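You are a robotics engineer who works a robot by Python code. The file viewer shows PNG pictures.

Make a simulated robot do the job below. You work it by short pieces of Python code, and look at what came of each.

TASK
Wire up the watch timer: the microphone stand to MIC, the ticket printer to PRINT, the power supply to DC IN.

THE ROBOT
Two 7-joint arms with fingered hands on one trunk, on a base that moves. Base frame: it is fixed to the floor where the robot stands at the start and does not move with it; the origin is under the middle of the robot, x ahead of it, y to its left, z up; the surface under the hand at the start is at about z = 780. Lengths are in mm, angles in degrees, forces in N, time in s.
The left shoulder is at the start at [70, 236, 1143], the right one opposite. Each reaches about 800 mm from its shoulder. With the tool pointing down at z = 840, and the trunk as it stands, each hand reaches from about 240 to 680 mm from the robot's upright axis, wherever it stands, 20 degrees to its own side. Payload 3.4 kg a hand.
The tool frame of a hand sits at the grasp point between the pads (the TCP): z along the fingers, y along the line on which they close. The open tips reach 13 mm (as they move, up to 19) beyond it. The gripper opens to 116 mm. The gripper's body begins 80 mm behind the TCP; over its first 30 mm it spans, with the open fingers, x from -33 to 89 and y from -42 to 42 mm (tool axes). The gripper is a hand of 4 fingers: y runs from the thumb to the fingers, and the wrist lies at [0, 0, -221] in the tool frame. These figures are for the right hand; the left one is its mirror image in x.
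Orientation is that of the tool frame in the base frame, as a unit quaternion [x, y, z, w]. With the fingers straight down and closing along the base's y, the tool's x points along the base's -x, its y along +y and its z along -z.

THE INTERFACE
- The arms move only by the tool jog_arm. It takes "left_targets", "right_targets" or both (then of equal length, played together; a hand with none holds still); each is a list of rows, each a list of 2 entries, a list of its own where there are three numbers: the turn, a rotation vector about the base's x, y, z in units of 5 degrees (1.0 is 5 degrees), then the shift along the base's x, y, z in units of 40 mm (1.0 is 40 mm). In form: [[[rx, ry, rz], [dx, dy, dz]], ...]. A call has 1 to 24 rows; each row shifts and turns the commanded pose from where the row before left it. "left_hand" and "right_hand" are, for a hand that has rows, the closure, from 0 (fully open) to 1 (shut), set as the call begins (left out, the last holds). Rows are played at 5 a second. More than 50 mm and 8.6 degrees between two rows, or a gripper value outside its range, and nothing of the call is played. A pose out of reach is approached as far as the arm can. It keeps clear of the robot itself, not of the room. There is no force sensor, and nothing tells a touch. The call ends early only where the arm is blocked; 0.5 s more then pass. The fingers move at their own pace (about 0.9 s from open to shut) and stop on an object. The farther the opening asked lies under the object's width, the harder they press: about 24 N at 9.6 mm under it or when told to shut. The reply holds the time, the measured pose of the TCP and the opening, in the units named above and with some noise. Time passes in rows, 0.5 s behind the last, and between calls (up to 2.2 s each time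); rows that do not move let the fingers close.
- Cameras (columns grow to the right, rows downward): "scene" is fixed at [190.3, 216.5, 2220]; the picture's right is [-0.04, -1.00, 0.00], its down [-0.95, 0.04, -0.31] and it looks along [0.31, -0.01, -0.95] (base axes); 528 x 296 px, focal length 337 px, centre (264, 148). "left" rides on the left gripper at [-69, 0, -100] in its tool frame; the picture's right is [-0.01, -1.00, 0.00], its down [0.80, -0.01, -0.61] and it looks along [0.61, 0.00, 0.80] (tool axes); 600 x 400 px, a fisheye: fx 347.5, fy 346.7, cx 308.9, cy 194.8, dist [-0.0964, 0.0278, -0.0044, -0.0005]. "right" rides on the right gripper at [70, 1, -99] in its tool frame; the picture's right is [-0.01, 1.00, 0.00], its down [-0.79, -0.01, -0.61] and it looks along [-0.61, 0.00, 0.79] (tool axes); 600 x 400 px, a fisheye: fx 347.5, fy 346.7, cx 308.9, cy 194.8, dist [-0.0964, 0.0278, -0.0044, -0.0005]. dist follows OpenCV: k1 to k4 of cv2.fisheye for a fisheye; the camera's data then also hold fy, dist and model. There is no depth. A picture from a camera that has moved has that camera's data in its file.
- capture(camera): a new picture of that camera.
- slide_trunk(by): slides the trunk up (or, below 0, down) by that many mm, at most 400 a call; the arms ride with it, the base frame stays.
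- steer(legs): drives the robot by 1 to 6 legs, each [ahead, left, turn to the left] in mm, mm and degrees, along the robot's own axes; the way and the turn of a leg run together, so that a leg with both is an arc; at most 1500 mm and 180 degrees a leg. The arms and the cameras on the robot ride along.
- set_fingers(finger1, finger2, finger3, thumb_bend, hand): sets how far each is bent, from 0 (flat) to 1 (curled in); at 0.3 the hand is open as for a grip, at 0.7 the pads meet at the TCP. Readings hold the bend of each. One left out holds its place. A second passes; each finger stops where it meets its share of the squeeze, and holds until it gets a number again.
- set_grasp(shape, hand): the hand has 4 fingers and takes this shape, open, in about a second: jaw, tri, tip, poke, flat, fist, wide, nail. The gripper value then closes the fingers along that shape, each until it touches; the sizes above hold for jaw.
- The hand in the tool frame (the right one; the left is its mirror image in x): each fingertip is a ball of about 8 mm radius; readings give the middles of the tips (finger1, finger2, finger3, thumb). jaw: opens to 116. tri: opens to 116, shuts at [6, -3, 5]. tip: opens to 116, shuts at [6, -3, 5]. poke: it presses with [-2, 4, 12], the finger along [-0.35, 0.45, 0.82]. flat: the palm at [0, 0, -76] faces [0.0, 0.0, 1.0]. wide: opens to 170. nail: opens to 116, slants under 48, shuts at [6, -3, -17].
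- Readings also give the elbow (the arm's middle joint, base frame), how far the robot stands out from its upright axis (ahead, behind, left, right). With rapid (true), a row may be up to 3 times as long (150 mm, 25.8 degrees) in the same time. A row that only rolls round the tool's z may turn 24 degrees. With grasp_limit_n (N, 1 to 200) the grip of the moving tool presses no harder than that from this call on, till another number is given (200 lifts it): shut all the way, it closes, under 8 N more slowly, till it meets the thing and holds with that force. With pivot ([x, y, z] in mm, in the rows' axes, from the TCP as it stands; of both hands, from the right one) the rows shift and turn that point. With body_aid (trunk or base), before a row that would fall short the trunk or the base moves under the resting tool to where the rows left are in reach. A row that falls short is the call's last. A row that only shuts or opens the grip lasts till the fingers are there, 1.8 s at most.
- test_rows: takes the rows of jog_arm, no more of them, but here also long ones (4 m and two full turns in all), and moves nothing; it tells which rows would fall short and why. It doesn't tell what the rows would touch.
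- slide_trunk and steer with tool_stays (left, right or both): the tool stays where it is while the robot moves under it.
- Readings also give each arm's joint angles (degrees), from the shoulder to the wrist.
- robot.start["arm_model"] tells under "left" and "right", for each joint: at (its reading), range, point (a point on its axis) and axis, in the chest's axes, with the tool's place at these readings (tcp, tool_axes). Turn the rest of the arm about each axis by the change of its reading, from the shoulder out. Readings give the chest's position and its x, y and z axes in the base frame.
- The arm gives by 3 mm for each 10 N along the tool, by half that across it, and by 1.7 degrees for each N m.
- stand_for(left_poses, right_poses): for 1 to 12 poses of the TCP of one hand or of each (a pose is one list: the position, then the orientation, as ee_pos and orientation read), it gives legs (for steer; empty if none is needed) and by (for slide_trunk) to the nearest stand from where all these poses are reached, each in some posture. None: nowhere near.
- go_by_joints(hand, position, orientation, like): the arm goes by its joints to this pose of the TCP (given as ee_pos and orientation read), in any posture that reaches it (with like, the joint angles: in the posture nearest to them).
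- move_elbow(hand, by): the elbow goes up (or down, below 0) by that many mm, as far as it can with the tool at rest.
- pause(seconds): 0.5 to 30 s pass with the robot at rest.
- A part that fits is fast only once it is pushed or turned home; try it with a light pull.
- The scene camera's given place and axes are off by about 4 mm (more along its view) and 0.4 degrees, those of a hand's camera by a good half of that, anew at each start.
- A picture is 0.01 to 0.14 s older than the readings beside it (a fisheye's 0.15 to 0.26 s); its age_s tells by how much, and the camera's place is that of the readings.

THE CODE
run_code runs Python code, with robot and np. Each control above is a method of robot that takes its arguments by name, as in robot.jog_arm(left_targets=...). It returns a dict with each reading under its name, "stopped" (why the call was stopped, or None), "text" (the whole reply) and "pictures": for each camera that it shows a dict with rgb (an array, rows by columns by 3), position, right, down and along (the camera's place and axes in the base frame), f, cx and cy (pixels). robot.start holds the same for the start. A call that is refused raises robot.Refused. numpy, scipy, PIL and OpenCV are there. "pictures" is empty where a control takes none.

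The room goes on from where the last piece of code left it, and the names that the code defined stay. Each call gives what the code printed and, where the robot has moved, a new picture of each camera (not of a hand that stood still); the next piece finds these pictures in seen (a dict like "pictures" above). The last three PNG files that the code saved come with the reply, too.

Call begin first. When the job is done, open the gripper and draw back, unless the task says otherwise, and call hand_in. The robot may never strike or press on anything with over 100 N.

Request:
begin()

```text
The code runs in /workdir/runs/start0.
time_s: 0.0
left_ee_pos: [472.3, 90.4, 981.0]
left_orientation: [0.0, 1.0, 0.001, -0.001]
left_finger_gap: 115.9
left_shape: jaw
left_bend: [0.3, 0.3, 0.3, 0.3]
left_fingertips: [[-18.7, 66.1, 4.8], [19.0, 65.6, 4.8], [18.6, -66.1, 5.4], [-18.2, -66.2, 4.6]]
left_joint angles: [78.8, 27.5, -65.8, 96.0, -98.5, 109.7, -25.0]
left_elbow: [321.2, 338.6, 1107.5]
right_ee_pos: [346.3, -286.7, 1035.4]
right_orientation: [0.0, 1.0, -0.001, -0.001]
right_finger_gap: 115.8
right_shape: jaw
right_bend: [0.3, 0.3, 0.3, 0.3]
right_fingertips: [[19.1, 66.1, 5.3], [-19.9, 66.1, 5.1], [-18.9, -65.8, 4.3], [19.0, -66.2, 5.1]]
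right_joint angles: [65.0, 73.7, -38.8, 129.2, -77.8, 115.1, 145.1]
right_elbow: [162.6, -495.0, 1123.1]
trunk travel left (down, up): [-650.0, 290.0]
robot x, y, heading: [-1.9, -1.3, 0.0]
stands out: [568.0, 263.0, 410.0, 567.0]
chest position: [2.2, -0.8, 1143.2]
chest axes: [[1.0, 0.0, -0.0026], [0.0, 1.0, 0.0008], [0.0026, -0.0008, 1.0]]
at 0 s; pictures: scene, right, left
```

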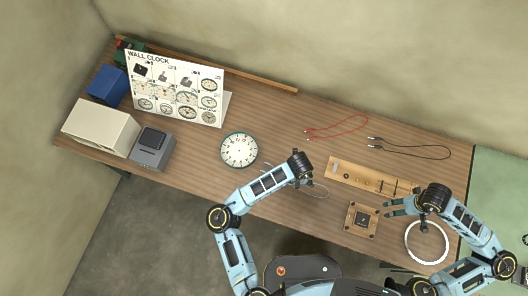

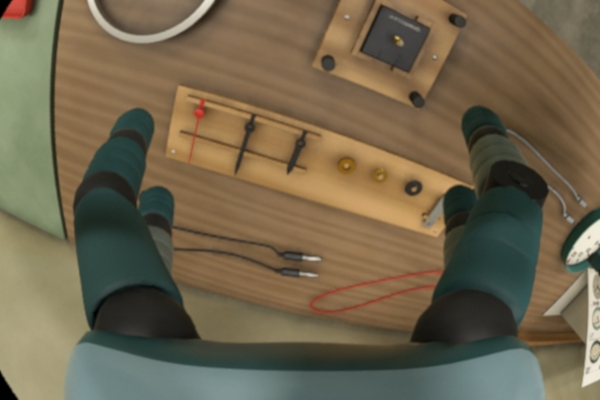

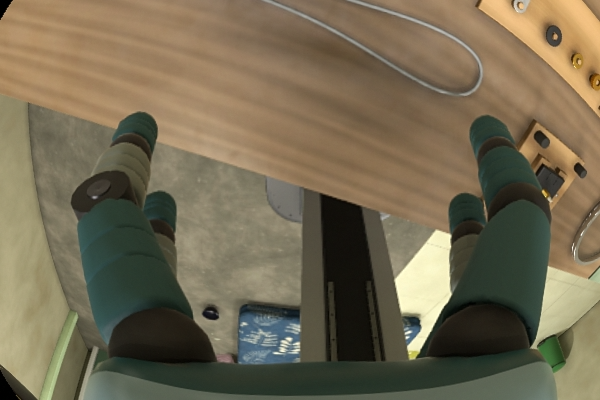

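```python
from PIL import Image
import cv2, json
print(robot.start.keys())
for k,v in robot.start['pictures'].items():
    print(k,{a:(b if a!='rgb' else b.shape) for a,b in v.items()})
def save(img,name,scale=2,box=None):
    a=img
    if box: a=a[box[1]:box[3],box[0]:box[2]]
    Image.fromarray(a).resize((int(a.shape[1]*scale),int(a.shape[0]*scale)),Image.LANCZOS).save(name)
save(robot.start['pictures']['scene']['rgb'],'s.png',3)
print(robot.start['arm_model'])
print(robot.start['text'])
```

```text
dict_keys(['stopped', 'text', 'time_s', 'left_ee_pos', 'left_orientation', 'left_finger_gap', 'left_shape', 'left_bend', 'left_fingertips', 'left_joint angles', 'left_elbow', 'right_ee_pos', 'right_orientation', 'right_finger_gap', 'right_shape', 'right_bend', 'right_fingertips', 'right_joint angles', 'right_elbow', 'trunk travel left (down, up)', 'robot x, y, heading', 'stands out', 'chest position', 'chest axes', 'pictures', 'arm_model'])
scene {'position': array([ 190.3,  216.5, 2220. ]), 'right': array([-0.0406, -0.9992,  0.    ]), 'down': array([-0.9484,  0.0385, -0.3148]), 'along': array([ 0.3146, -0.0128, -0.9492]), 'f': 336.7, 'cx': 264.0, 'cy': 148.0, 'age_s': 0.045, 'rgb': (296, 528, 3)}
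right {'position': array([ 276.9, -286.4, 1137. ]), 'right': array([9.3e-03, 1.0e+00, 7.0e-04]), 'down': array([ 0.795 , -0.0078,  0.6066]), 'along': array([ 0.6066, -0.0051, -0.795 ]), 'f': 347.5, 'cx': 308.9, 'cy': 194.8, 'fy': 346.7, 'dist': array([-0.0964,  0.0278, -0.0044, -0.0005]), 'model': 'fisheye', 'age_s': 0.235, 'rgb': (400, 600, 3)}
left {'position': array([ 543.4,   92.3, 1081.1]), 'right': array([ 0.0093, -1.    , -0.0013]), 'down': array([-0.7947, -0.0082,  0.6069]), 'along': array([-0.6069, -0.0046, -0.7947]), 'f': 347.5, 'cx': 308.9, 'cy': 194.8, 'fy': 346.7, 'dist': array([-0.0964,  0.0278, -0.0044, -0.0005]), 'model': 'fisheye', 'age_s': 0.215, 'rgb': (400, 600, 3)}
{'left': {'at': [78.83, 27.48, -65.76, 96.04, -98.46, 109.69, -25.03], 'range': [[-66.0, 170.0], [-23.0, 147.0], [-147.0, 147.0], [2.0, 144.0], [-164.0, 164.0], [-115.0, 115.0], [-172.0, 172.0]], 'point': [[67.1, 170.1, 0.1], [67.1, 237.0, 0.1], [138.5, 274.9, -13.9], [319.3, 340.0, -37.2], [384.2, 267.9, -8.1], [466.2, 91.9, 61.9], [466.4, 91.8, 6.9]], 'axis': [[0.0, -1.0, 0.0008], [0.1913, 0.0008, 0.9815], [-0.8708, -0.4612, 0.1701], [0.0115, -0.365, -0.9309], [-0.397, 0.8528, -0.3393], [0.906, 0.4232, 0.0034], [-0.0041, 0.0008, 1.0]], 'slides': [False, False, False, False, False, False, False], 'tcp': [467.1, 91.7, -159.5], 'tool_axes': [[-1.0, -0.0001, -0.0041], [-0.0001, 1.0, -0.0008], [0.0041, -0.0008, -1.0]]}, 'right': {'at': [64.96, 73.74, -38.83, 129.23, -77.75, 115.06, 145.11], 'range': [[-66.0, 170.0], [-23.0, 147.0], [-147.0, 147.0], [2.0, 144.0], [-164.0, 164.0], [-115.0, 115.0], [-172.0, 172.0]], 'point': [[67.1, -168.2, 0.4], [67.1, -235.1, 0.5], [87.9, -313.9, -9.1], [161.6, -492.7, -18.6], [233.2, -438.6, 28.3], [339.8, -285.1, 116.0], [340.0, -285.2, 61.0]], 'axis': [[0.0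, -1.0, 0.0008], [-0.4209, -0.0008, -0.9071], [0.254, -0.9601, -0.1171], [-0.4144, -0.2174, 0.8837], [0.5163, 0.7435, 0.425], [-0.8204, 0.5718, -0.0039], [0.0041, -0.001, -1.0]], 'slides': [False, False, False, False, False, False, False], 'tcp': [340.7, -285.4, -105.4], 'tool_axes': [[-1.0, -0.0002, -0.0041], [-0.0002, 1.0, -0.001], [0.0041, -0.001, -1.0]]}}
time_s: 0.0
left_ee_pos: [472.3, 90.4, 981.0]
left_orientation: [0.0, 1.0, 0.001, -0.001]
left_finger_gap: 115.9
left_shape: jaw
left_bend: [0.3, 0.3, 0.3, 0.3]
left_fingertips: [[-18.7, 66.1, 4.8], [19.0, 65.6, 4.8], [18.6, -66.1, 5.4], [-18.2, -66.2, 4.6]]
left_joint angles: [78.8, 27.5, -65.8, 96.0, -98.5, 109.7, -25.0]
left_elbow: [321.2, 338.6, 1107.5]
right_ee_pos: [346.3, -286.7, 1035.4]
right_orientation: [0.0, 1.0, -0.001, -0.001]
right_finger_gap: 115.8
right_shape: jaw
right_bend: [0.3, 0.3, 0.3, 0.3]
right_fingertips: [[19.1, 66.1, 5.3], [-19.9, 66.1, 5.1], [-18.9, -65.8, 4.3], [19.0, -66.2, 5.1]]
right_joint angles: [65.0, 73.7, -38.8, 129.2, -77.8, 115.1, 145.1]
right_elbow: [162.6, -495.0, 1123.1]
trunk travel left (down, up): [-650.0, 290.0]
robot x, y, heading: [-1.9, -1.3, 0.0]
stands out: [568.0, 263.0, 410.0, 567.0]
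chest position: [2.2, -0.8, 1143.2]
chest axes: [[1.0, 0.0, -0.0026], [0.0, 1.0, 0.0008], [0.0026, -0.0008, 1.0]]
at 0 s; pictures: s.png
```

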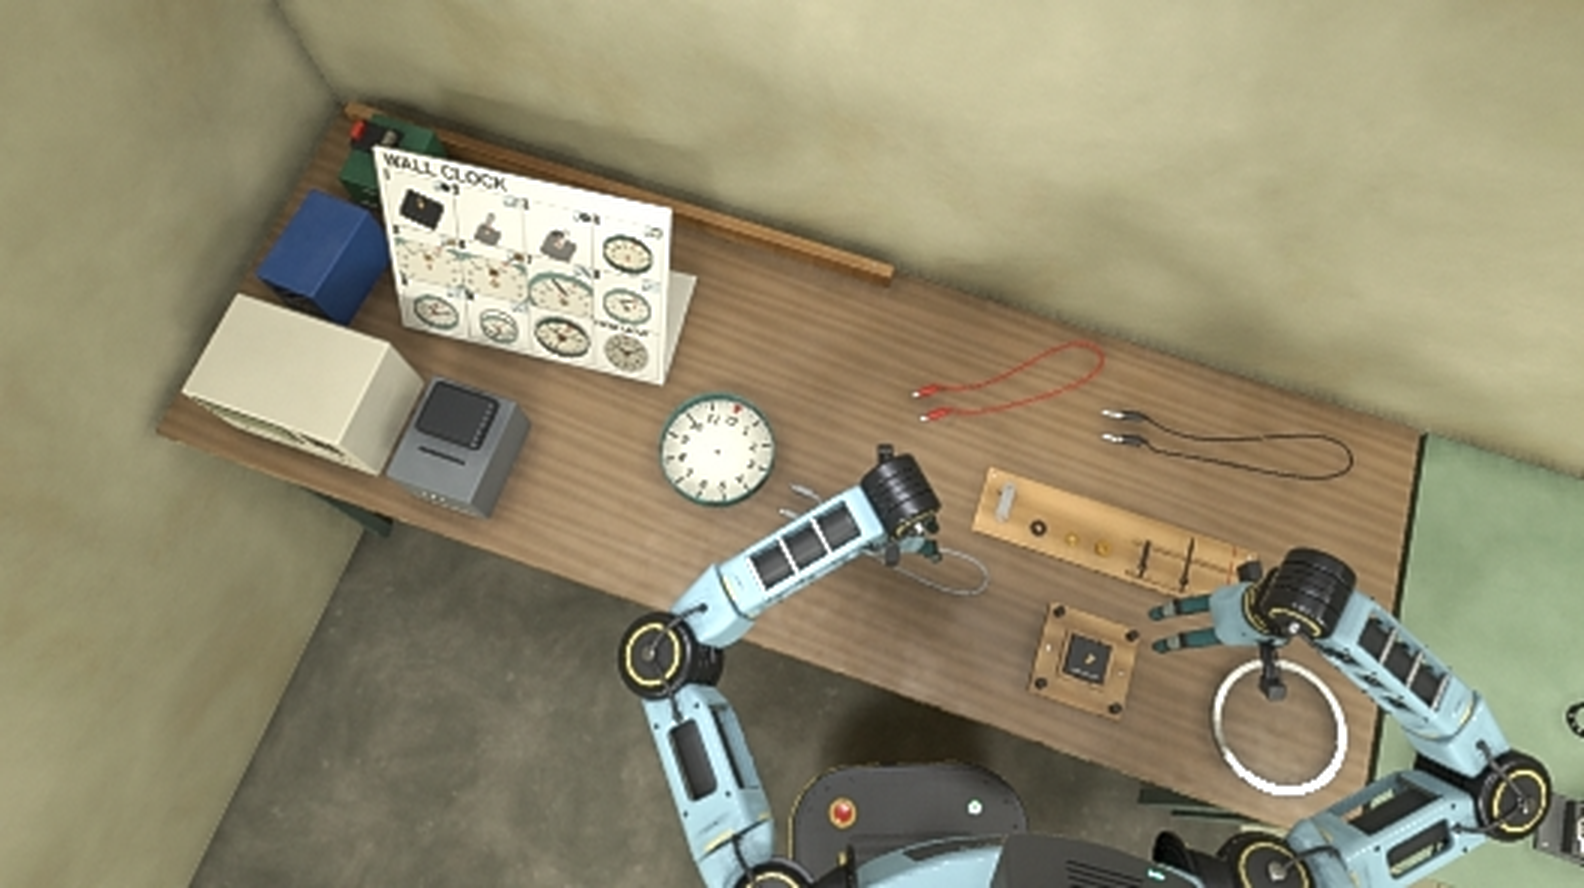

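```python
from scipy.spatial.transform import Rotation as Rot
def ray(cam,u,v):
    if 'dist' in cam and cam.get('model')=='fisheye':
        K=np.array([[cam['f'],0,cam['cx']],[0,cam['fy'],cam['cy']],[0,0,1]])
        xd=(u-cam['cx'])/cam['f']; yd=(v-cam['cy'])/cam['fy']
        td=np.hypot(xd,yd); th=td; k=cam['dist']
        for _ in range(20):
            f=th*(1+k[0]*th**2+k[1]*th**4+k[2]*th**6+k[3]*th**8)-td
            df=1+3*k[0]*th**2+5*k[1]*th**4+7*k[2]*th**6+9*k[3]*th**8
            th-=f/df
        s=np.sin(th)/td if td>1e-9 else 1
        d=np.array(cam['right'])*xd*s+np.array(cam['down'])*yd*s+np.array(cam['along'])*np.cos(th)
    else:
        d=np.array(cam['right'])*(u-cam['cx'])/cam['f']+np.array(cam['down'])*(v-cam['cy'])/cam['f']+np.array(cam['along'])
    return np.array(cam['position'],float),d/np.linalg.norm(d)
def onz(cam,u,v,z=780):
    o,d=ray(cam,u,v); return o+d*(z-o[2])/d[2]
def onplane(cam,u,v,p,n):
    o,d=ray(cam,u,v); return o+d*np.dot(np.array(p)-o,n)/np.dot(d,n)
def proj(cam,P):
    P=np.asarray(P,float); q=P-cam['position']
    x=q@cam['right']; y=q@cam['down']; z=q@cam['along']
    if cam.get('model')=='fisheye':
        r=np.hypot(x,y); th=np.arctan2(r,z); k=cam['dist']
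        td=th*(1+k[0]*th**2+k[1]*th**4+k[2]*th**6+k[3]*th**8)
        s=td/np.maximum(r,1e-9)
        return np.stack([cam['cx']+cam['f']*x*s,cam['cy']+cam['fy']*y*s],-1)
    return np.stack([cam['cx']+cam['f']*x/z,cam['cy']+cam['f']*y/z],-1)
def tri(obs):
    A=np.zeros((3,3));b=np.zeros(3);R=[]
    for cam,u,v in obs:
        o,d=ray(cam,u,v);M=np.eye(3)-np.outer(d,d);A+=M;b+=M@o;R.append((o,M))
    p=np.linalg.solve(A,b)
    return p,[round(float(np.linalg.norm(M@(p-o))),1) for o,M in R]
np.set_printoptions(precision=1,suppress=True,linewidth=150)
S0=robot.start['pictures']['scene']
for n,(u,v) in dict(tl_front=(160,432),fr_front=(1370,835),back_left=(345,105),back_right=(1425,435),red1=(915,395),red2=(923,418),redloop=(1100,350),bl1=(1105,413),bl2=(1105,437),blloop=(1352,460),g1=(795,488),g2=(783,512),gloop=(988,578),beige_fr=(380,472),beige_br=(425,385),grey_fr=(487,518),grey_fl=(392,485),grey_br=(530,425),blue=(345,322),card1=(405,325),card2=(663,383),card3=(697,277),dial=(717,450)).items():
    print(n,onz(S0,u/3,v/3))
save(S0['rgb'],'s.png',7,(40,20,200,190))
```

```text
tl_front [ 725.3 1148.5  780. ]
fr_front [  88.5 -549.4  780. ]
back_left [1301.4  927.4  780. ]
back_right [ 643.1 -756.3  780. ]
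red1 [738.7   6.3 780. ]
red2 [701.   -2.9 780. ]
redloop [ 801.5 -286.1  780. ]
bl1 [ 697.8 -279.5  780. ]
bl2 [ 659.5 -274.2  780. ]
blloop [ 608.4 -637.9  780. ]
g1 [598.8 195.4 780. ]
g2 [562.9 214.6 780. ]
gloop [453.2 -76.4 780. ]
beige_fr [648.6 811.5 780. ]
beige_br [785.5 754.9 780. ]
grey_fr [571.5 648.6 780. ]
grey_fl [627.7 792.  780. ]
grey_br [713.9 591.5 780. ]
blue [896.9 887.7 780. ]
card1 [887.9 793.5 780. ]
card2 [774.  390.6 780. ]
card3 [953.1 336.6 780. ]
dial [662.7 309.8 780. ]
at 0 s; pictures: s.png
```

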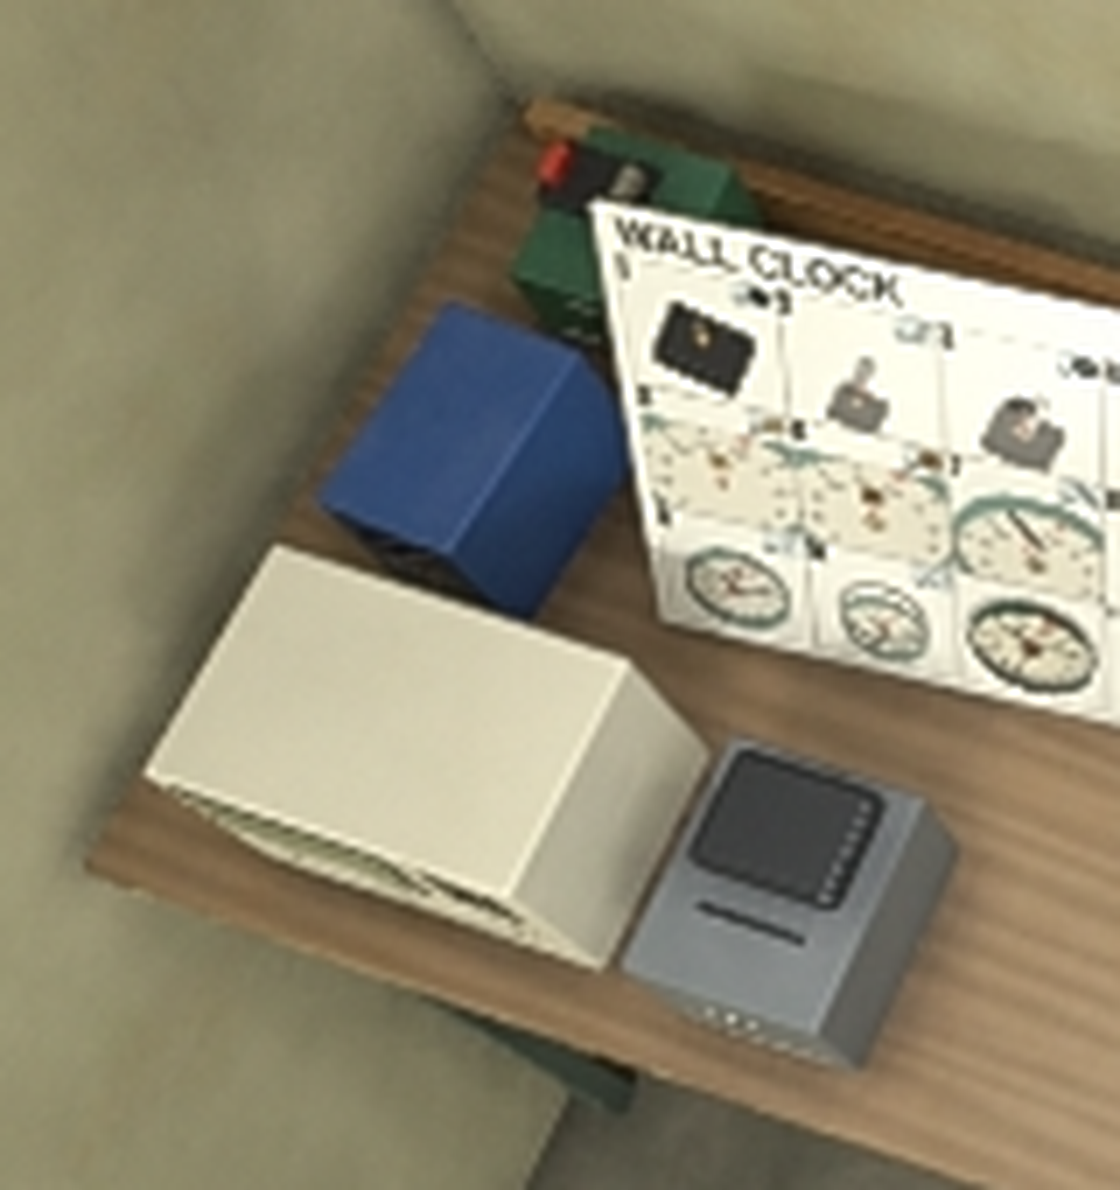

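```python
last=robot.start
def upd(r):
    global last
    last=r
    if r.get('stopped'): print('STOPPED:',r['stopped'])
    return r
def P(h): return np.array(last[h+'_ee_pos'],float)
def RR(h): return Rot.from_quat(last[h+'_orientation'])
def mkrows(p0,R0,p1,R1,step=40,ang=7.5,nmin=1):
    dp=np.array(p1,float)-p0; rv=np.degrees((R1*R0.inv()).as_rotvec())
    n=int(max(nmin,np.ceil(np.linalg.norm(dp)/step),np.ceil(np.linalg.norm(rv)/ang)))
    return [[list(map(float,rv/n/5)),list(map(float,dp/n/40))] for _ in range(n)]
def jog(h,rows,**kw):
    r=None
    for i in range(0,len(rows),24):
        r=upd(robot.jog_arm(**{h+'_targets':rows[i:i+24]},**kw))
        if r.get('stopped'): break
    return r
def moveto(h,p,R=None,step=40,ang=7.5,**kw):
    R=RR(h) if R is None else R
    r=jog(h,mkrows(P(h),RR(h),p,R,step,ang),**kw)
    print(h,'at',P(h),'err',P(h)-np.array(p),'ang',round(np.degrees((RR(h)*R.inv()).magnitude()),2),'j',last[h+'_joint angles'])
    return r
def test(h,p,R=None):
    R=RR(h) if R is None else R
    rows=mkrows(P(h),RR(h),p,R,1000,1000,8)
    r=robot.test_rows(**{h+'_targets':rows}); print(r['text'][:700]); return r
def Rz(a): return Rot.from_euler('z',a,degrees=True)
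def Ry(a): return Rot.from_euler('y',a,degrees=True)
def Rx(a): return Rot.from_euler('x',a,degrees=True)
Rdown=Rot.from_quat([0,1,0,0])
test('right',P('right')+[0,-100,40],Rz(-90)*Rdown)
test('left',P('left')+[0,250,120],Rz(-120)*Rdown)
```

```text
right hand would fall short: row 5, 6, 7, 8 (row 5: joint 1, 3, 7 at its end (1 is at the shoulder); short by 14.0 mm and 14.0 degrees; another posture of the arm reaches the last pose; with body_aid the robot looks for a place from which the rows are in reach)
right fingertips at the last pose, as now bent (base frame): [[411.0, -367.0, 1071.0], [411.0, -405.0, 1071.0], [279.0, -405.0, 1071.0], [279.0, -367.0, 1071.0]]
left hand would fall short: row 8 (row 8: joint 6, 7 at its end (1 is at the shoulder); short by 11.0 mm and 4.0 degrees; another posture of the arm reaches the last pose; with body_aid the robot looks for a place from which the rows are in reach)
left fingertips at the last pose, as now bent (base frame): [[519.0, 291.0, 1097.0], [538.0, 324.0, 1097.0], [423.0, 390.0, 1097.0], [404.0, 357.0, 1097.0]]
at 0 s; pictures: scene
```

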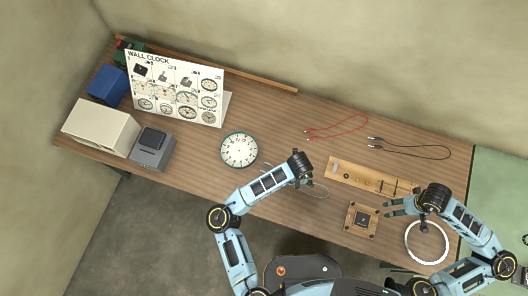

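```python
from scipy.optimize import least_squares
AM=robot.start['arm_model']
def chest():
    return np.array(last['chest position'],float),np.array(last['chest axes'],float).T
def fk_chest(h,q):
    m=AM[h];R=np.eye(3);t=np.zeros(3);pts=[]
    for i in range(7):
        a=np.array(m['axis'][i]);a=a/np.linalg.norm(a);p=np.array(m['point'][i])
        pts.append(R@p+t)
        Ri=Rot.from_rotvec(a*np.radians(q[i]-m['at'][i])).as_matrix()
        t=R@(p-Ri@p)+t;R=R@Ri
    return R@np.array(m['tcp'])+t,R@np.array(m['tool_axes']).T,np.array(pts)
def fk(h,q,ch=None):
    c,C=chest() if ch is None else ch
    p,R,pts=fk_chest(h,q);return C@p+c,Rot.from_matrix(C@R),pts@C.T+c
def ik(h,p,R,q0=None,ch=None,w=0.02):
    rg=np.array(AM[h]['range']);mid=rg.mean(1);half=(rg[:,1]-rg[:,0])/2
    q0=np.array(last[h+'_joint angles'] if q0 is None else q0,float)
    def f(q):
        pp,Rr,_=fk(h,q,ch)
        return np.r_[pp-p,np.degrees((Rr*R.inv()).as_rotvec())*3,((q-mid)/half)**3*w*50]
    s=least_squares(f,np.clip(q0,rg[:,0]+1,rg[:,1]-1),bounds=(rg[:,0],rg[:,1]),max_nfev=60)
    return s.x,np.linalg.norm(s.fun[:6]),float(np.min(np.minimum(s.x-rg[:,0],rg[:,1]-s.x)))
def ikall(h,p,R,ch=None,n=12,show=True):
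    rg=np.array(AM[h]['range']);out=[];rs=np.random.RandomState(0)
    for i in range(n):
        q,e,mg=ik(h,np.array(p,float),R,None if i==0 else rs.uniform(rg[:,0],rg[:,1]),ch)
        if e<3 and not any(np.abs(q-o[0]).max()<15 for o in out): out.append((q,e,mg))
    out.sort(key=lambda o:-o[2])
    if show:
        for q,e,mg in out: print(q,'margin',round(mg),'elbow',fk(h,q,ch)[2][3])
    return out
def frame(z,x):
    z=np.array(z,float);z/=np.linalg.norm(z);x=np.array(x,float);x-=z*(x@z);x/=np.linalg.norm(x)
    return Rot.from_matrix(np.c_[x,np.cross(z,x),z])
for h in('left','right'): print(fk(h,last[h+'_joint angles'])[0],P(h))
Rr=frame([0,-1,-0.15],[0,0,1])
ikall('right',[250,-650,1120],Rr)
Rl=frame([0.3,1,-0.15],[0,0,-1])
ikall('left',[400,620,1080],Rl)
```

```text
[469.   91.4 982.1] [472.3  90.4 981. ]
[ 342.9 -286.2 1037. ] [ 346.3 -286.7 1035.4]
[ 127.9  125.9 -113.8  137.    -5.8 -106.1  160.5] margin 7 elbow [ -33.5 -472.7 1048.4]
[  33.1  135.8  -52.4  137.    33.4  -92.5 -147.3] margin 7 elbow [ -14.6 -442.7 1304. ]
[142.2 -13.1 122.3 137.   47.8 -34.8 -83. ] margin 7 elbow [ 248.1 -197.4 1348.7]
[  34.2  135.2  -52.9  137.  -147.1   93.    31.9] margin 7 elbow [ -16.6 -444.9 1300.2]
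[ 18.4   6.8  47.2 137.  -45.9 -74.2 101.4] margin 7 elbow [ 172.9 -289.2  894.1]
[ 20.6   4.9  47.7 137.  133.3  72.3 -80.5] margin 7 elbow [ 182.7 -280.2  896.6]
[ 15.1   8.6  32.1 124.4 -43.5 -68.7 114.7] margin 20 elbow [162.8 292.3 890.8]
[  -2.3  127.4  -24.4  124.4 -150.    86.1   40. ] margin 14 elbow [ 101.8  460.7 1298.7]
[136.6 -10.8 137.1 124.4  49.3 -40.1 -84.3] margin 10 elbow [ 271.6  204.4 1326.7]
[ 146.2  108.6 -144.4  124.4   -5.4  -97.2  172. ] margin 0 elbow [  48.8  500.7 1070.8]
at 0 s; pictures: none, as the robot has not moved
```

```python
L0=robot.start['pictures']['left']
for n,(u,v) in dict(dark=(210,315),blue1=(240,305),blue2=(300,305),blue3=(420,318),base=(268,190),wall1=(30,130),wall2=(45,260),wall3=(75,312),bucket=(550,345),rug=(440,232)).items():
    print(n,onz(L0,u,v,0))
save(L0['rgb'],'l.png',2.5)
Rl=frame([0.3,1,-0.25],[0,0,-1])
test('left',[400,560,1060],Rl)
```

```text
dark [-1206.3   676.4     0. ]
blue1 [-1068.2   466.5     0. ]
blue2 [-1045.7   127.8     0. ]
blue3 [-1242.7  -614.9     0. ]
base [-260.3  245.7    0. ]
wall1 [  90.8 1409.     0. ]
wall2 [-861.2 1879.7    0. ]
wall3 [-1502.9  1975.6     0. ]
bucket [-2307.3 -2544.9     0. ]
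rug [-491.7 -518.7    0. ]
every row is in reach
left fingertips at the last pose, as now bent (base frame): [[338.0, 588.0, 1078.0], [336.0, 580.0, 1041.0], [462.0, 542.0, 1042.0], [465.0, 550.0, 1079.0]]
at 0 s; pictures: scene, l.png
```

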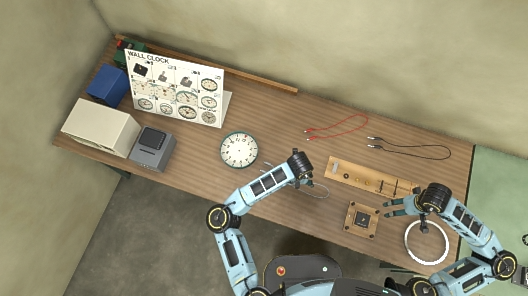

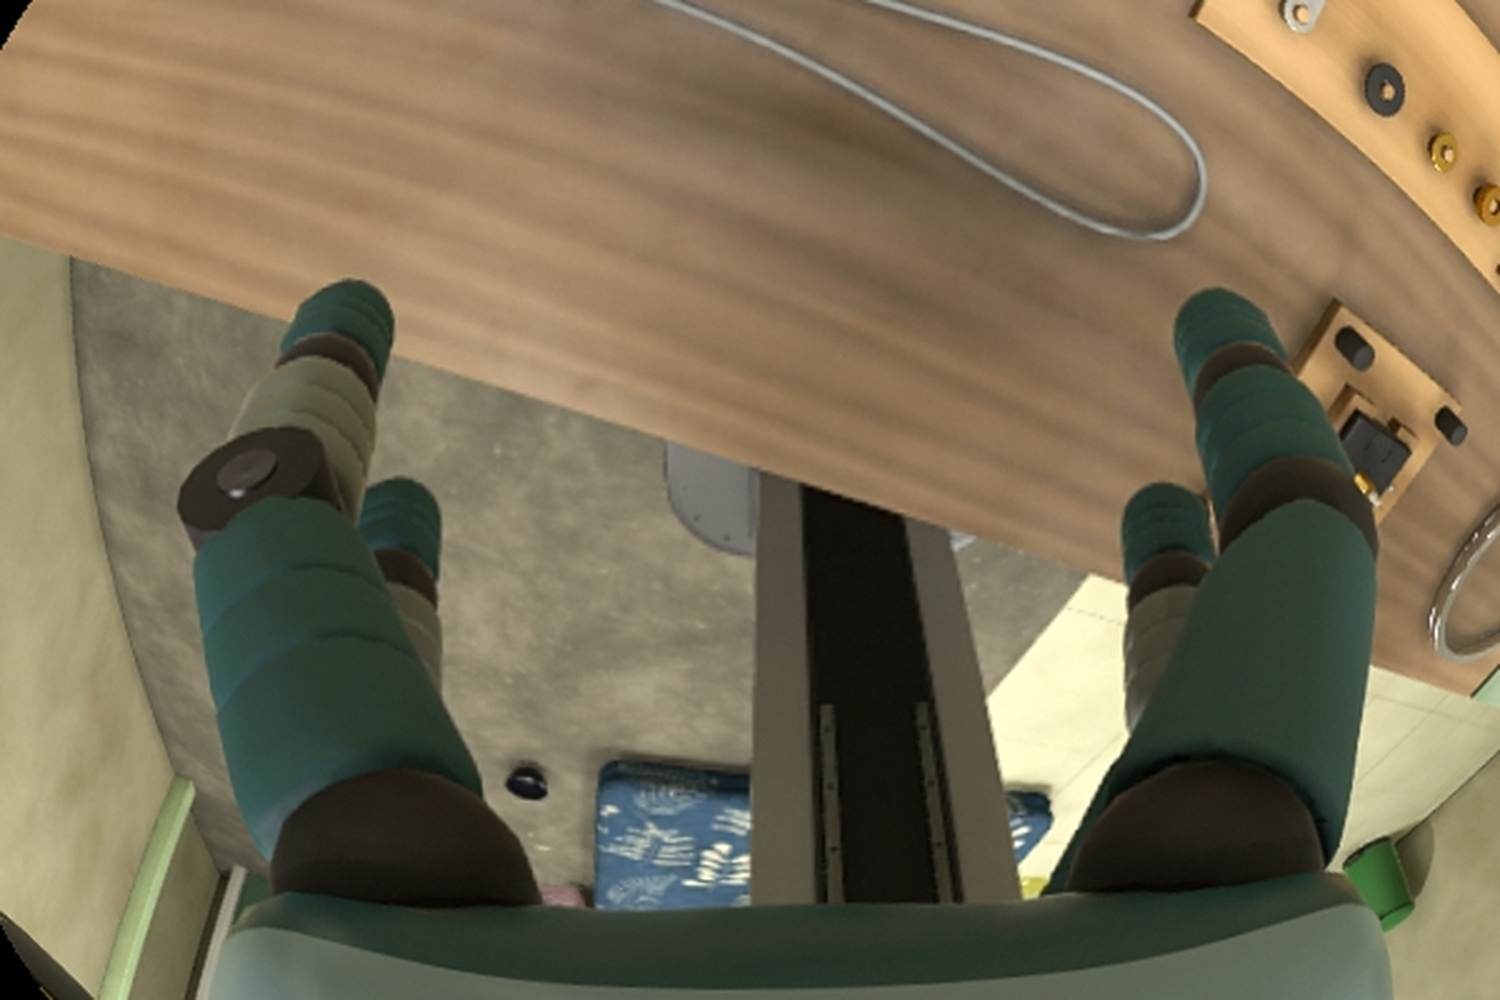

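```python
moveto('left',[400,560,1060],Rl)
def cap(c,name=None,scale=2,box=None):
    r=robot.capture(camera=c); upd(r); im=r['pictures'][c]
    if name: save(im['rgb'],name,scale,box)
    return im
c1=cap('left','l.png',2.5)
```

```text
left at [ 402.8  558.6 1060.1] err [ 2.8 -1.4  0.1] ang 0.36 j [33.2, 96.4, -42.2, 130.8, -164.1, 106.7, 15.3]
at 4 s; pictures: scene, left, l.png
```

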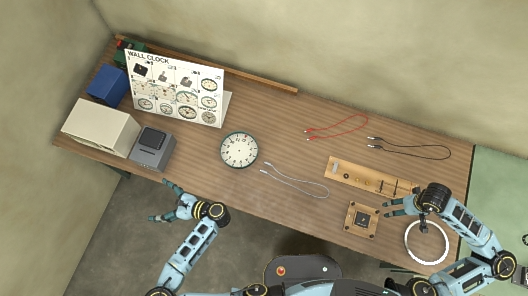

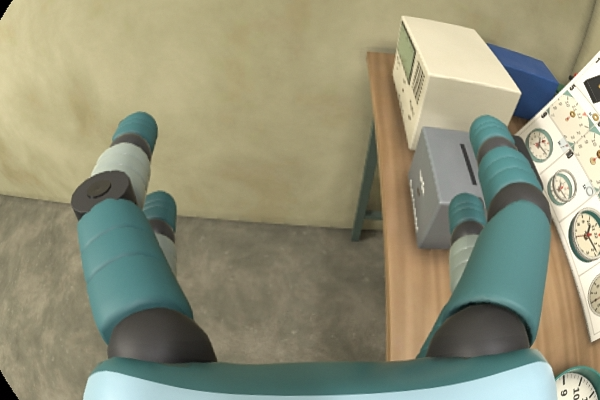

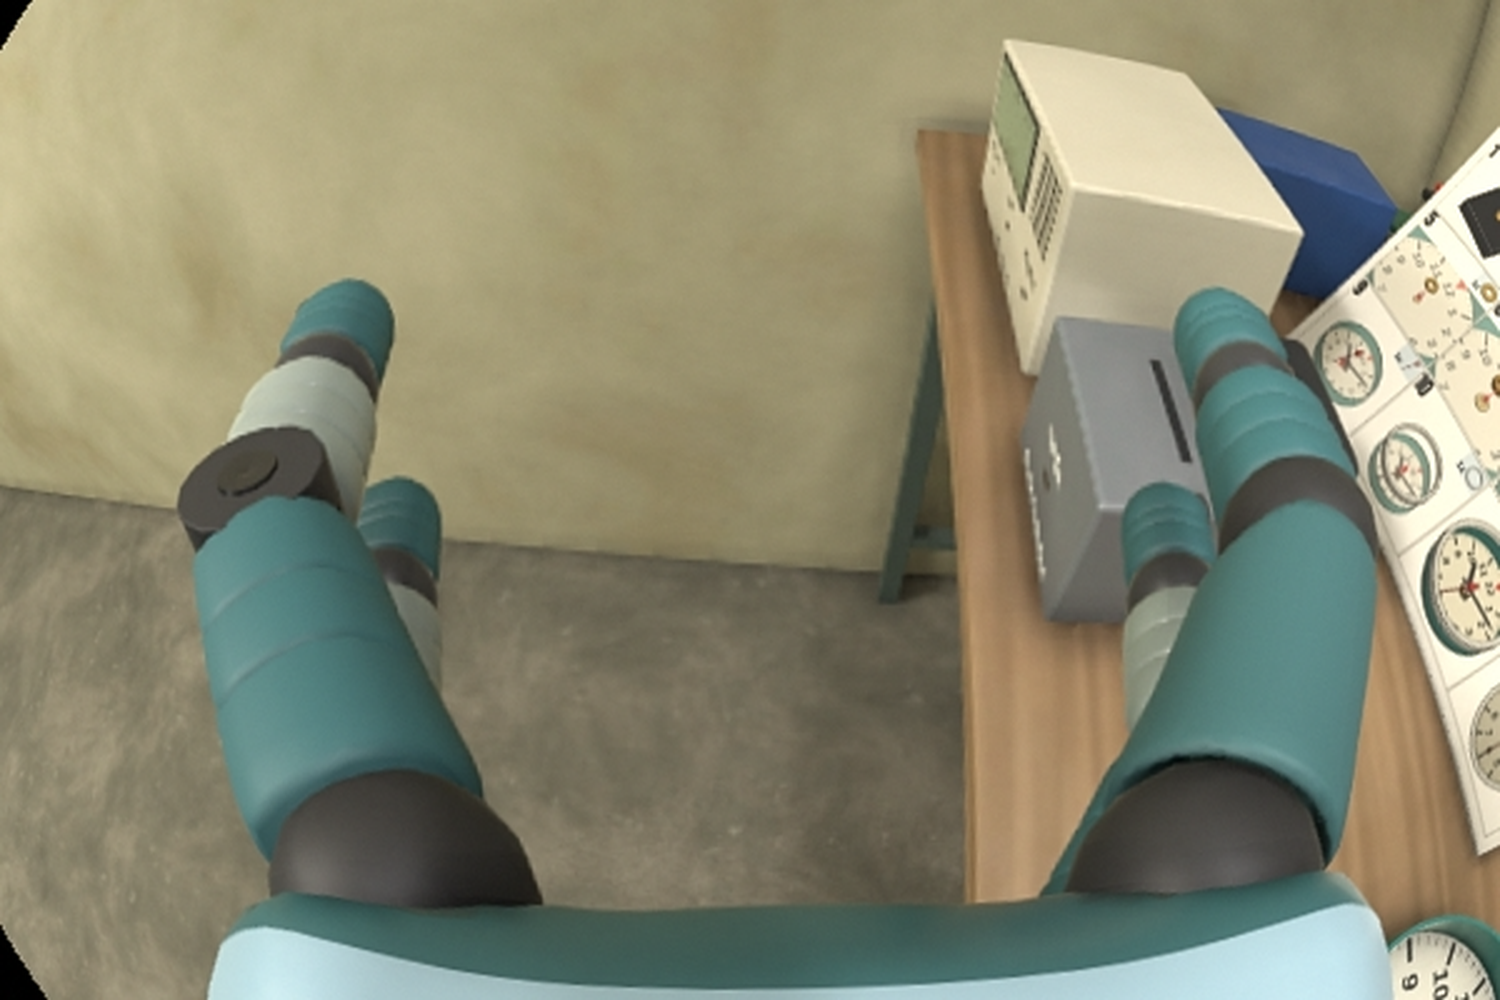

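```python
Rl=frame([1,-0.1,-0.1],[0,0,-1])
ikall('left',[560,200,1000],Rl)
Rr=frame([1,0.1,-0.1],[0,0,1])
ikall('right',[560,-200,1000],Rr)
test('left',[560,200,1060],Rl)
test('right',[560,-200,1060],Rr)
```

```text
Traceback (most recent call last):
  File "code7", line 3, in <module>
    ikall('left',[560,200,1000],Rl)
    ~~~~~^^^^^^^^^^^^^^^^^^^^^^^^^^
  File "code4", line 28, in ikall
    q,e,mg=ik(h,np.array(p,float),R,None if i==0 else rs.uniform(rg[:,0],rg[:,1]),ch)
           ~~^^^^^^^^^^^^^^^^^^^^^^^^^^^^^^^^^^^^^^^^^^^^^^^^^^^^^^^^^^^^^^^^^^^^^^^^
  File "code4", line 19, in ik
    q0=np.array(last[h+'_joint angles'] if q0 is None else q0,float)
                ~~~~^^^^^^^^^^^^^^^^^^^
KeyError: 'left_joint angles'
at 4 s; pictures: none, as the robot has not moved
```

```python
print(last.keys())
def upd(r):
    global last
    last={**last,**r}
    if r.get('stopped'): print('STOPPED:',r['stopped'])
    return r
upd(robot.pause(seconds=0.5))
print(last['text'])
ikall('left',[560,200,1000],Rl)
Rr=frame([1,0.1,-0.1],[0,0,1])
ikall('right',[560,-200,1000],Rr)
test('left',[560,200,1060],Rl)
test('right',[560,-200,1060],Rr)
```

```text
dict_keys(['stopped', 'text', 'taken', 'pictures'])
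time_s: 4.6
left_ee_pos: [402.1, 558.7, 1059.0]
left_orientation: [-0.468, 0.632, 0.368, 0.497]
left_finger_gap: 115.9
left_shape: jaw
left_bend: [0.3, 0.3, 0.3, 0.3]
left_fingertips: [[-18.7, 66.1, 4.8], [19.0, 65.6, 4.8], [18.6, -66.1, 5.4], [-18.2, -66.2, 4.6]]
left_joint angles: [33.3, 96.3, -42.3, 130.7, -164.2, 106.7, 15.3]
left_elbow: [80.6, 510.1, 1165.9]
right_ee_pos: [343.4, -286.7, 1035.8]
right_orientation: [0.0, 1.0, -0.001, -0.001]
right_finger_gap: 115.8
right_shape: jaw
right_bend: [0.3, 0.3, 0.3, 0.3]
right_fingertips: [[19.1, 66.1, 5.3], [-19.9, 66.1, 5.1], [-18.9, -65.8, 4.3], [19.0, -66.2, 5.1]]
right_joint angles: [63.1, 73.3, -37.5, 129.2, -78.5, 115.2, 145.0]
right_elbow: [167.9, -493.6, 1122.9]
trunk travel left (down, up): [-650.0, 290.0]
robot x, y, heading: [-1.9, -1.3, 0.0]
stands out: [479.0, 263.0, 597.0, 565.0]
chest position: [2.3, 0.8, 1145.8]
chest axes: [[1.0, 0.0, -0.0017], [0.0, 1.0, -0.0003], [0.0017, 0.0003, 1.0]]
[  8.1  45.3 -26.6 129.6 -17.5 -46.7 149.5] margin 14 elbow [123.3 423.  949.7]
[ -3.2  13.6  -8.4 129.6  -3.5 -40.9 105.9] margin 14 elbow [ 83.2 297.9 877.7]
[  85.6   65.4 -111.4  129.6  -21.7  -61.4 -162.5] margin 9 elbow [ 206.1  475.4 1124.4]
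[  -4.1  -23.     5.9  129.5 -164.    44.3 -125.7] margin 0 elbow [ 79.8 133.4 891.5]
[  5.8  43.1 -23.6 129.6 -16.3 -45.3 146.1] margin 14 elbow [ 116.7 -413.   942.5]
[ -3.4  13.8  -7.7 129.6  -2.6 -40.5 105.4] margin 14 elbow [  82.1 -296.   878.5]
[  84.9   66.2 -110.8  129.6  -22.   -60.7 -162.5] margin 9 elbow [ 202.8 -473.8 1124.4]
[  -3.9  -23.     6.4  129.6 -164.    44.6 -125.5] margin 0 elbow [  80.7 -130.6  891.7]
left hand would fall short: row 4, 5, 6, 7, 8 (row 4: joint 4, 5 at its end (1 is at the shoulder); short by 34.0 mm and 7.0 degrees; another posture of the arm reaches the last pose; with body_aid the robot looks for a place from which the rows are in reach)
left fingertips at the last pose, as now bent (base frame): [[569.0, 267.0, 1080.0], [565.0, 267.0, 1042.0], [552.0, 136.0, 1042.0], [556.0, 135.0, 1080.0]]
every row is in reach
right fingertips at the last pose, as now bent (base frame): [[575.0, -265.0, 1079.0], [571.0, -265.0, 1041.0], [558.0, -134.0, 1041.0], [562.0, -133.0, 1079.0]]
at 5 s; pictures: scene
```

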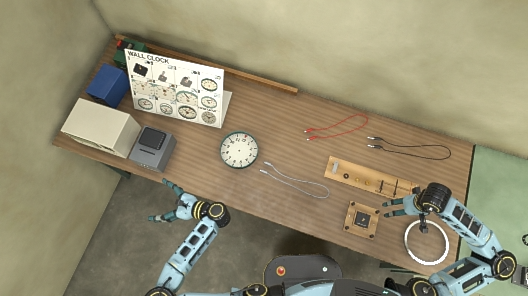

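```python
moveto('right',[560,-300,1100],frame([1,-0.1,-0.15],[0,0,1]))
c2=cap('right','r1.png',2)
test('right',[300,-800,1100],frame([0,-1,-0.1],[0,0,1]))
```

```text
right at [ 539.5 -299.5 1095.6] err [-20.5   0.5  -4.4] ang 18.64 j [141.6, 63.6, -145.8, 138.4, -164.3, 77.7, 30.3]
right hand would fall short: row 1, 2, 3, 4, 5 (row 1: joint 3, 5 at its end (1 is at the shoulder); short by 24.0 mm and 3.0 degrees; another posture of the arm reaches the last pose; with body_aid the robot looks for a place from which the rows are in reach)
right fingertips at the last pose, as now bent (base frame): [[234.0, -807.0, 1118.0], [234.0, -803.0, 1080.0], [366.0, -802.0, 1081.0], [366.0, -806.0, 1118.0]]
at 10 s; pictures: scene, right, r1.png
```

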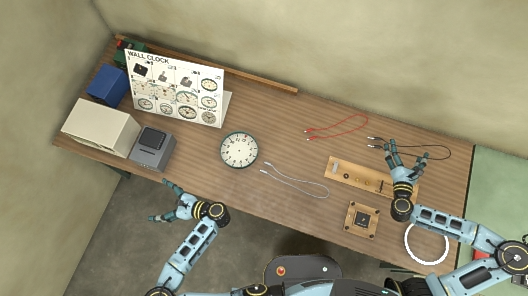

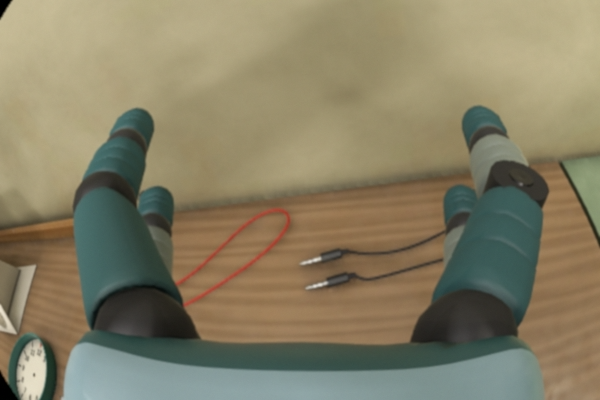

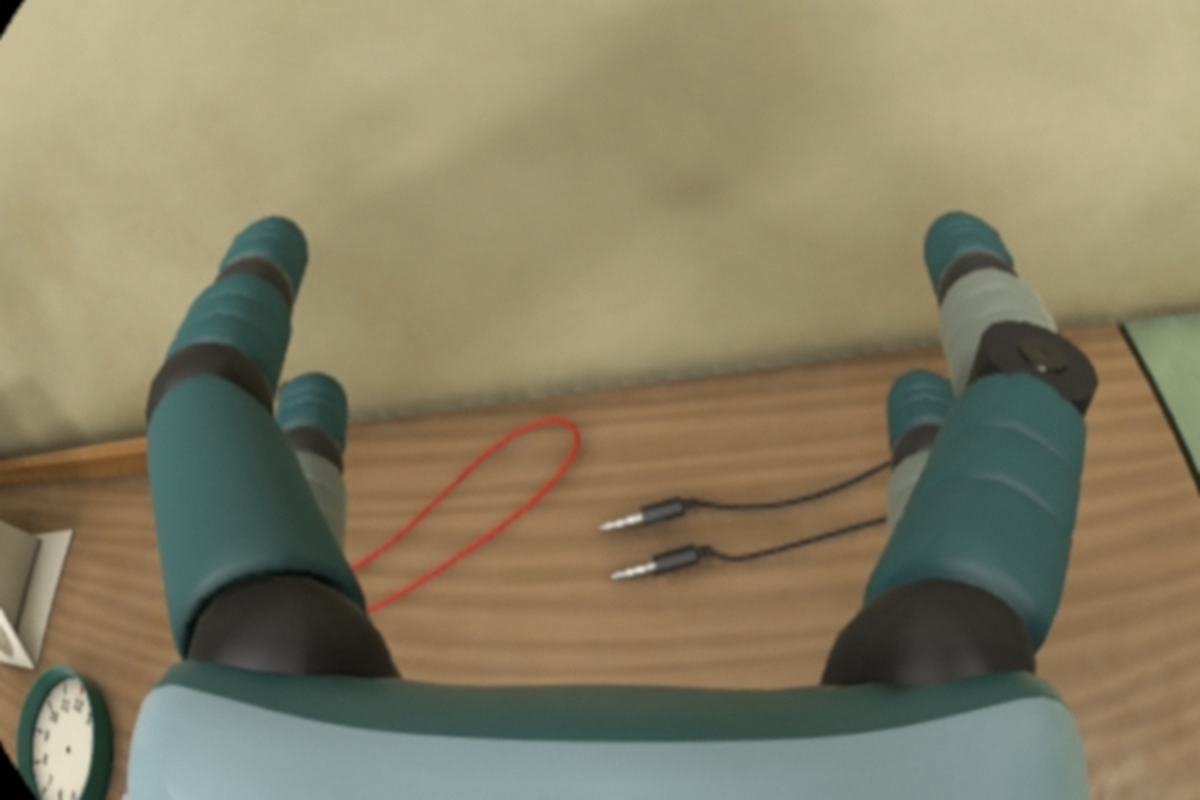

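```python
def base():
    return np.array(last['robot x, y, heading'],float)
def b2w(p):
    x,y,a=base(); return Rz(a).apply(np.array(p,float))+[x,y,0]
def RB(R): return Rz(base()[2])*R
def gbj(h,p,R,like=None):
    kw={} if like is None else dict(like=[float(a) for a in like])
    r=upd(robot.go_by_joints(hand=h,position=[float(a) for a in p],orientation=[float(a) for a in R.as_quat()],**kw))
    print(h,'at',P(h),'err',P(h)-np.array(p),'ang',round(np.degrees((RR(h)*R.inv()).magnitude()),2),'j',last[h+'_joint angles'],'elbow',last[h+'_elbow'])
    return r
upd(robot.steer(legs=[[-350,100,0]])); print(base())
gbj('right',b2w([540,-200,1080]),RB(frame([1,0,0.1],[0,0,1])),[0,20,-10,125,0,-35,105])
gbj('left',b2w([540,200,1080]),RB(frame([1,0,0.1],[0,0,-1])),[0,20,-10,125,0,-35,105])
```

```text
[-353.8  102.5   -0.4]
right at [ 184.8 -101.9 1079.9] err [ 0.  -0.6 -0.1] ang 0.17 j [80.0, 66.2, -99.5, 137.5, 154.6, 74.2, 11.4] elbow [-153.9, -378.6, 1117.3]
left at [ 187.6  298.2 1079.1] err [ 0.1 -0.5 -0.9] ang 0.14 j [74.7, 67.6, -94.5, 137.5, 153.6, 72.5, 10.4] elbow [-156.1, 574.4, 1110.5]
at 24 s; pictures: scene, right, left
```

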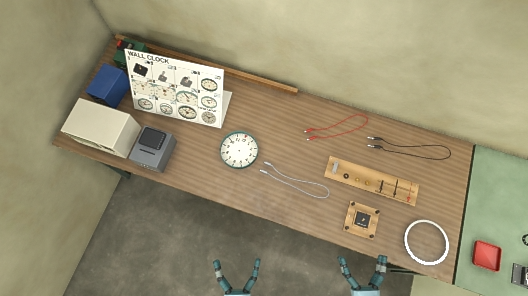

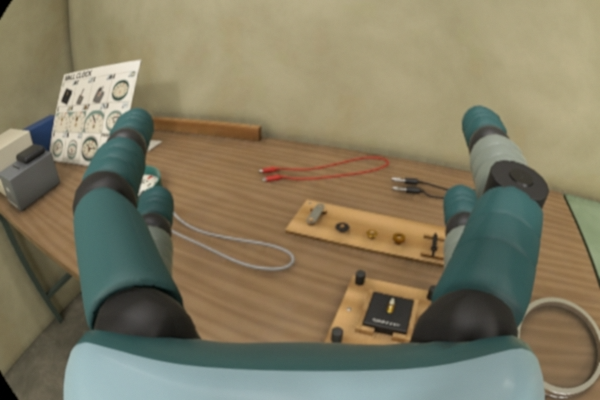

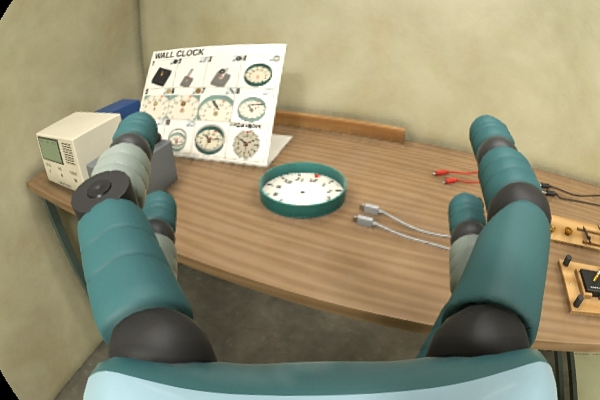

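```python
upd(robot.steer(legs=[[0,0,-60]])); print(base())
c3=cap('right','r1.png',2)
```

```text
[-353.9   97.7  -58.9]
at 27 s; pictures: scene, right, left, r1.png
```

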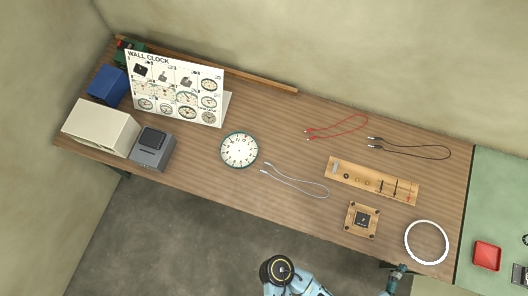

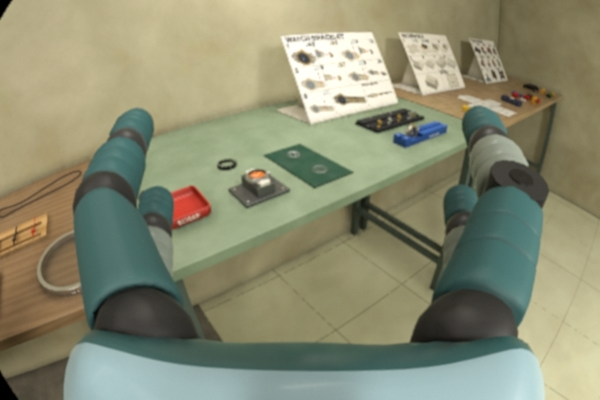

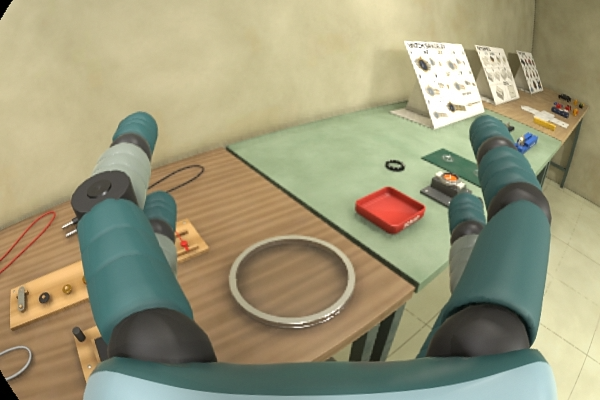

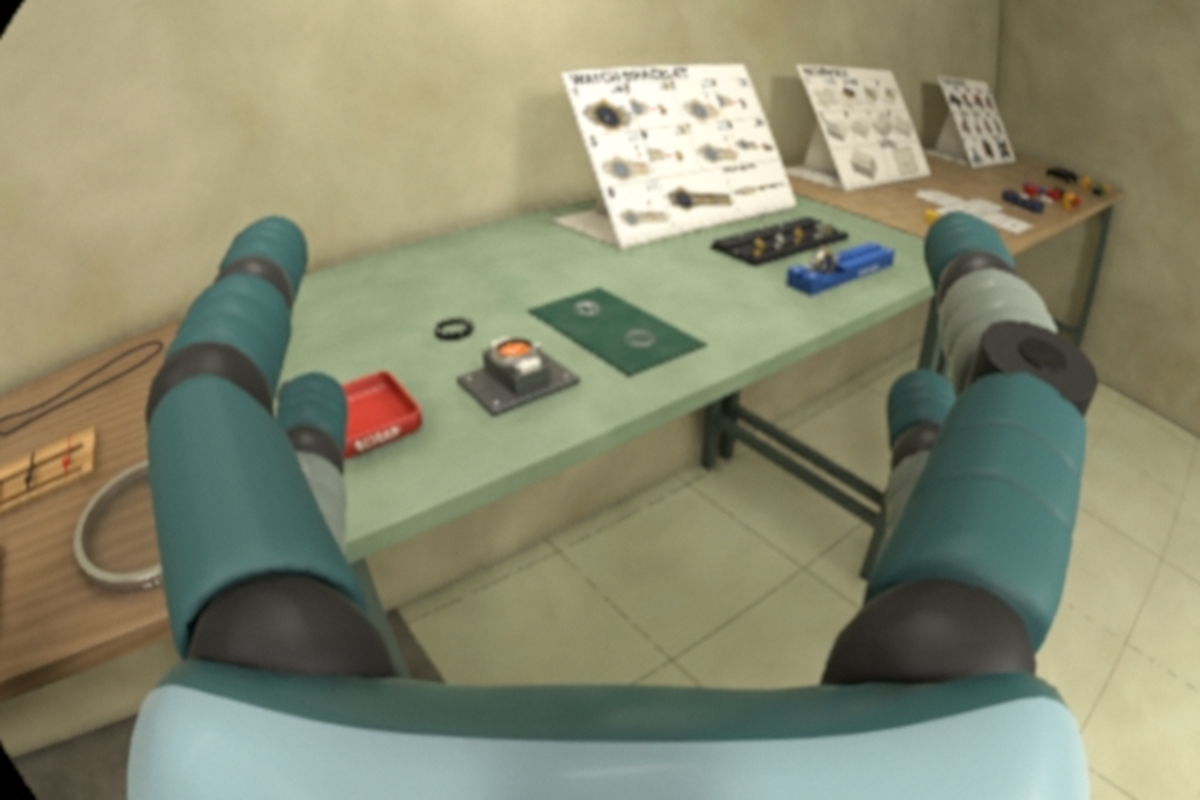

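```python
TH=-20.6
def t2w(p): return Rz(TH).apply(np.array(p,float))
def w2t(p): return Rz(-TH).apply(np.array(p,float))
def RT(R): return Rz(TH)*R
def drive(u,v,head=0,**kw):
    x,y,a=base(); t=t2w([u,v,0]); 
    da=TH+head-a
    if abs(da)>3:
        upd(robot.steer(legs=[[0,0,float(da)]],**kw)); x,y,a=base(); da=TH+head-a
    d=Rz(-a).apply([t[0]-x,t[1]-y,0])
    upd(robot.steer(legs=[[float(d[0]),float(d[1]),float(da)]],**kw))
    b=base(); print('base T',w2t([b[0],b[1],0]),b[2]-TH,'stands out',last['stands out'])
drive(-400,700)
```

```text
base T [-393.5  702.7    0. ] -0.6999999999999993 stands out [556.0, 263.0, 538.0, 537.0]
at 33 s; pictures: scene, right, left
```

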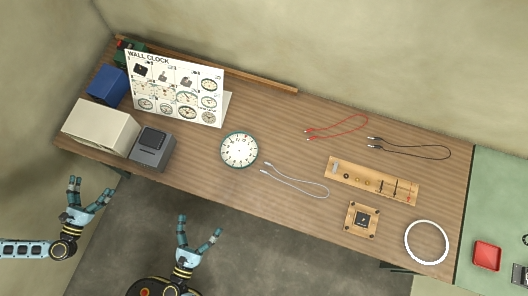

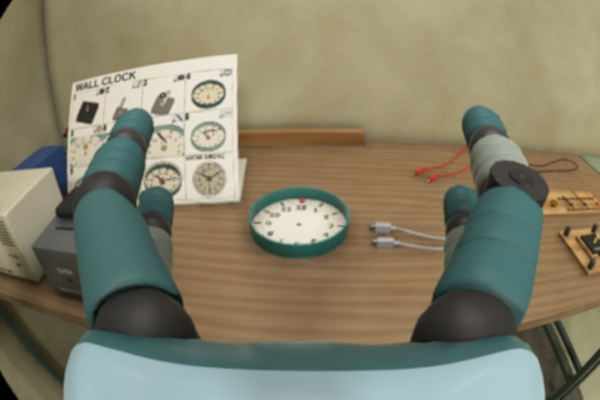

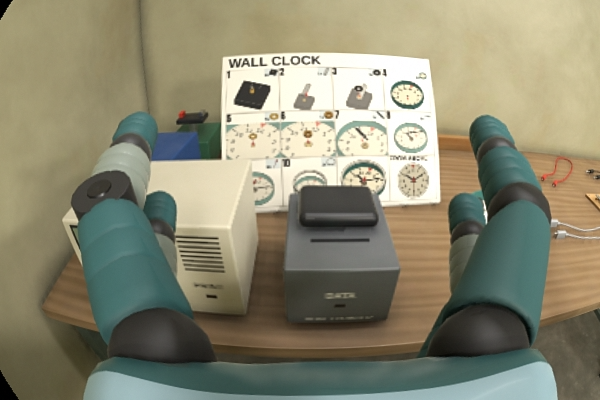

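```python
def PT(h): return w2t(P(h))
def mt(h,p,R=None,**kw):
    R=RR(h) if R is None else RT(R)
    r=jog(h,mkrows(P(h),RR(h),t2w(p),R,kw.pop('step',40),kw.pop('ang',7.5)),**kw)
    print(h,'T',PT(h),'err',PT(h)-np.array(p),'ang',round(np.degrees((RR(h)*R.inv()).magnitude()),2),'j',last[h+'_joint angles'],'elbowT',w2t(last[h+'_elbow']))
    return r
upd(robot.slide_trunk(by=-150))
mt('left',[230,1080,900],frame([1,0,0.25],[0,0,-1]))
c4=cap('left','l1.png',2.5)
```

```text
left T [ 229.5 1081.2  899. ] err [-0.5  1.2 -1. ] ang 0.34 j [67.0, 78.7, -91.7, 106.8, 120.6, 46.8, 49.6] elbowT [-242.4 1200.2  962.5]
at 37 s; pictures: scene, right, left, l1.png
```

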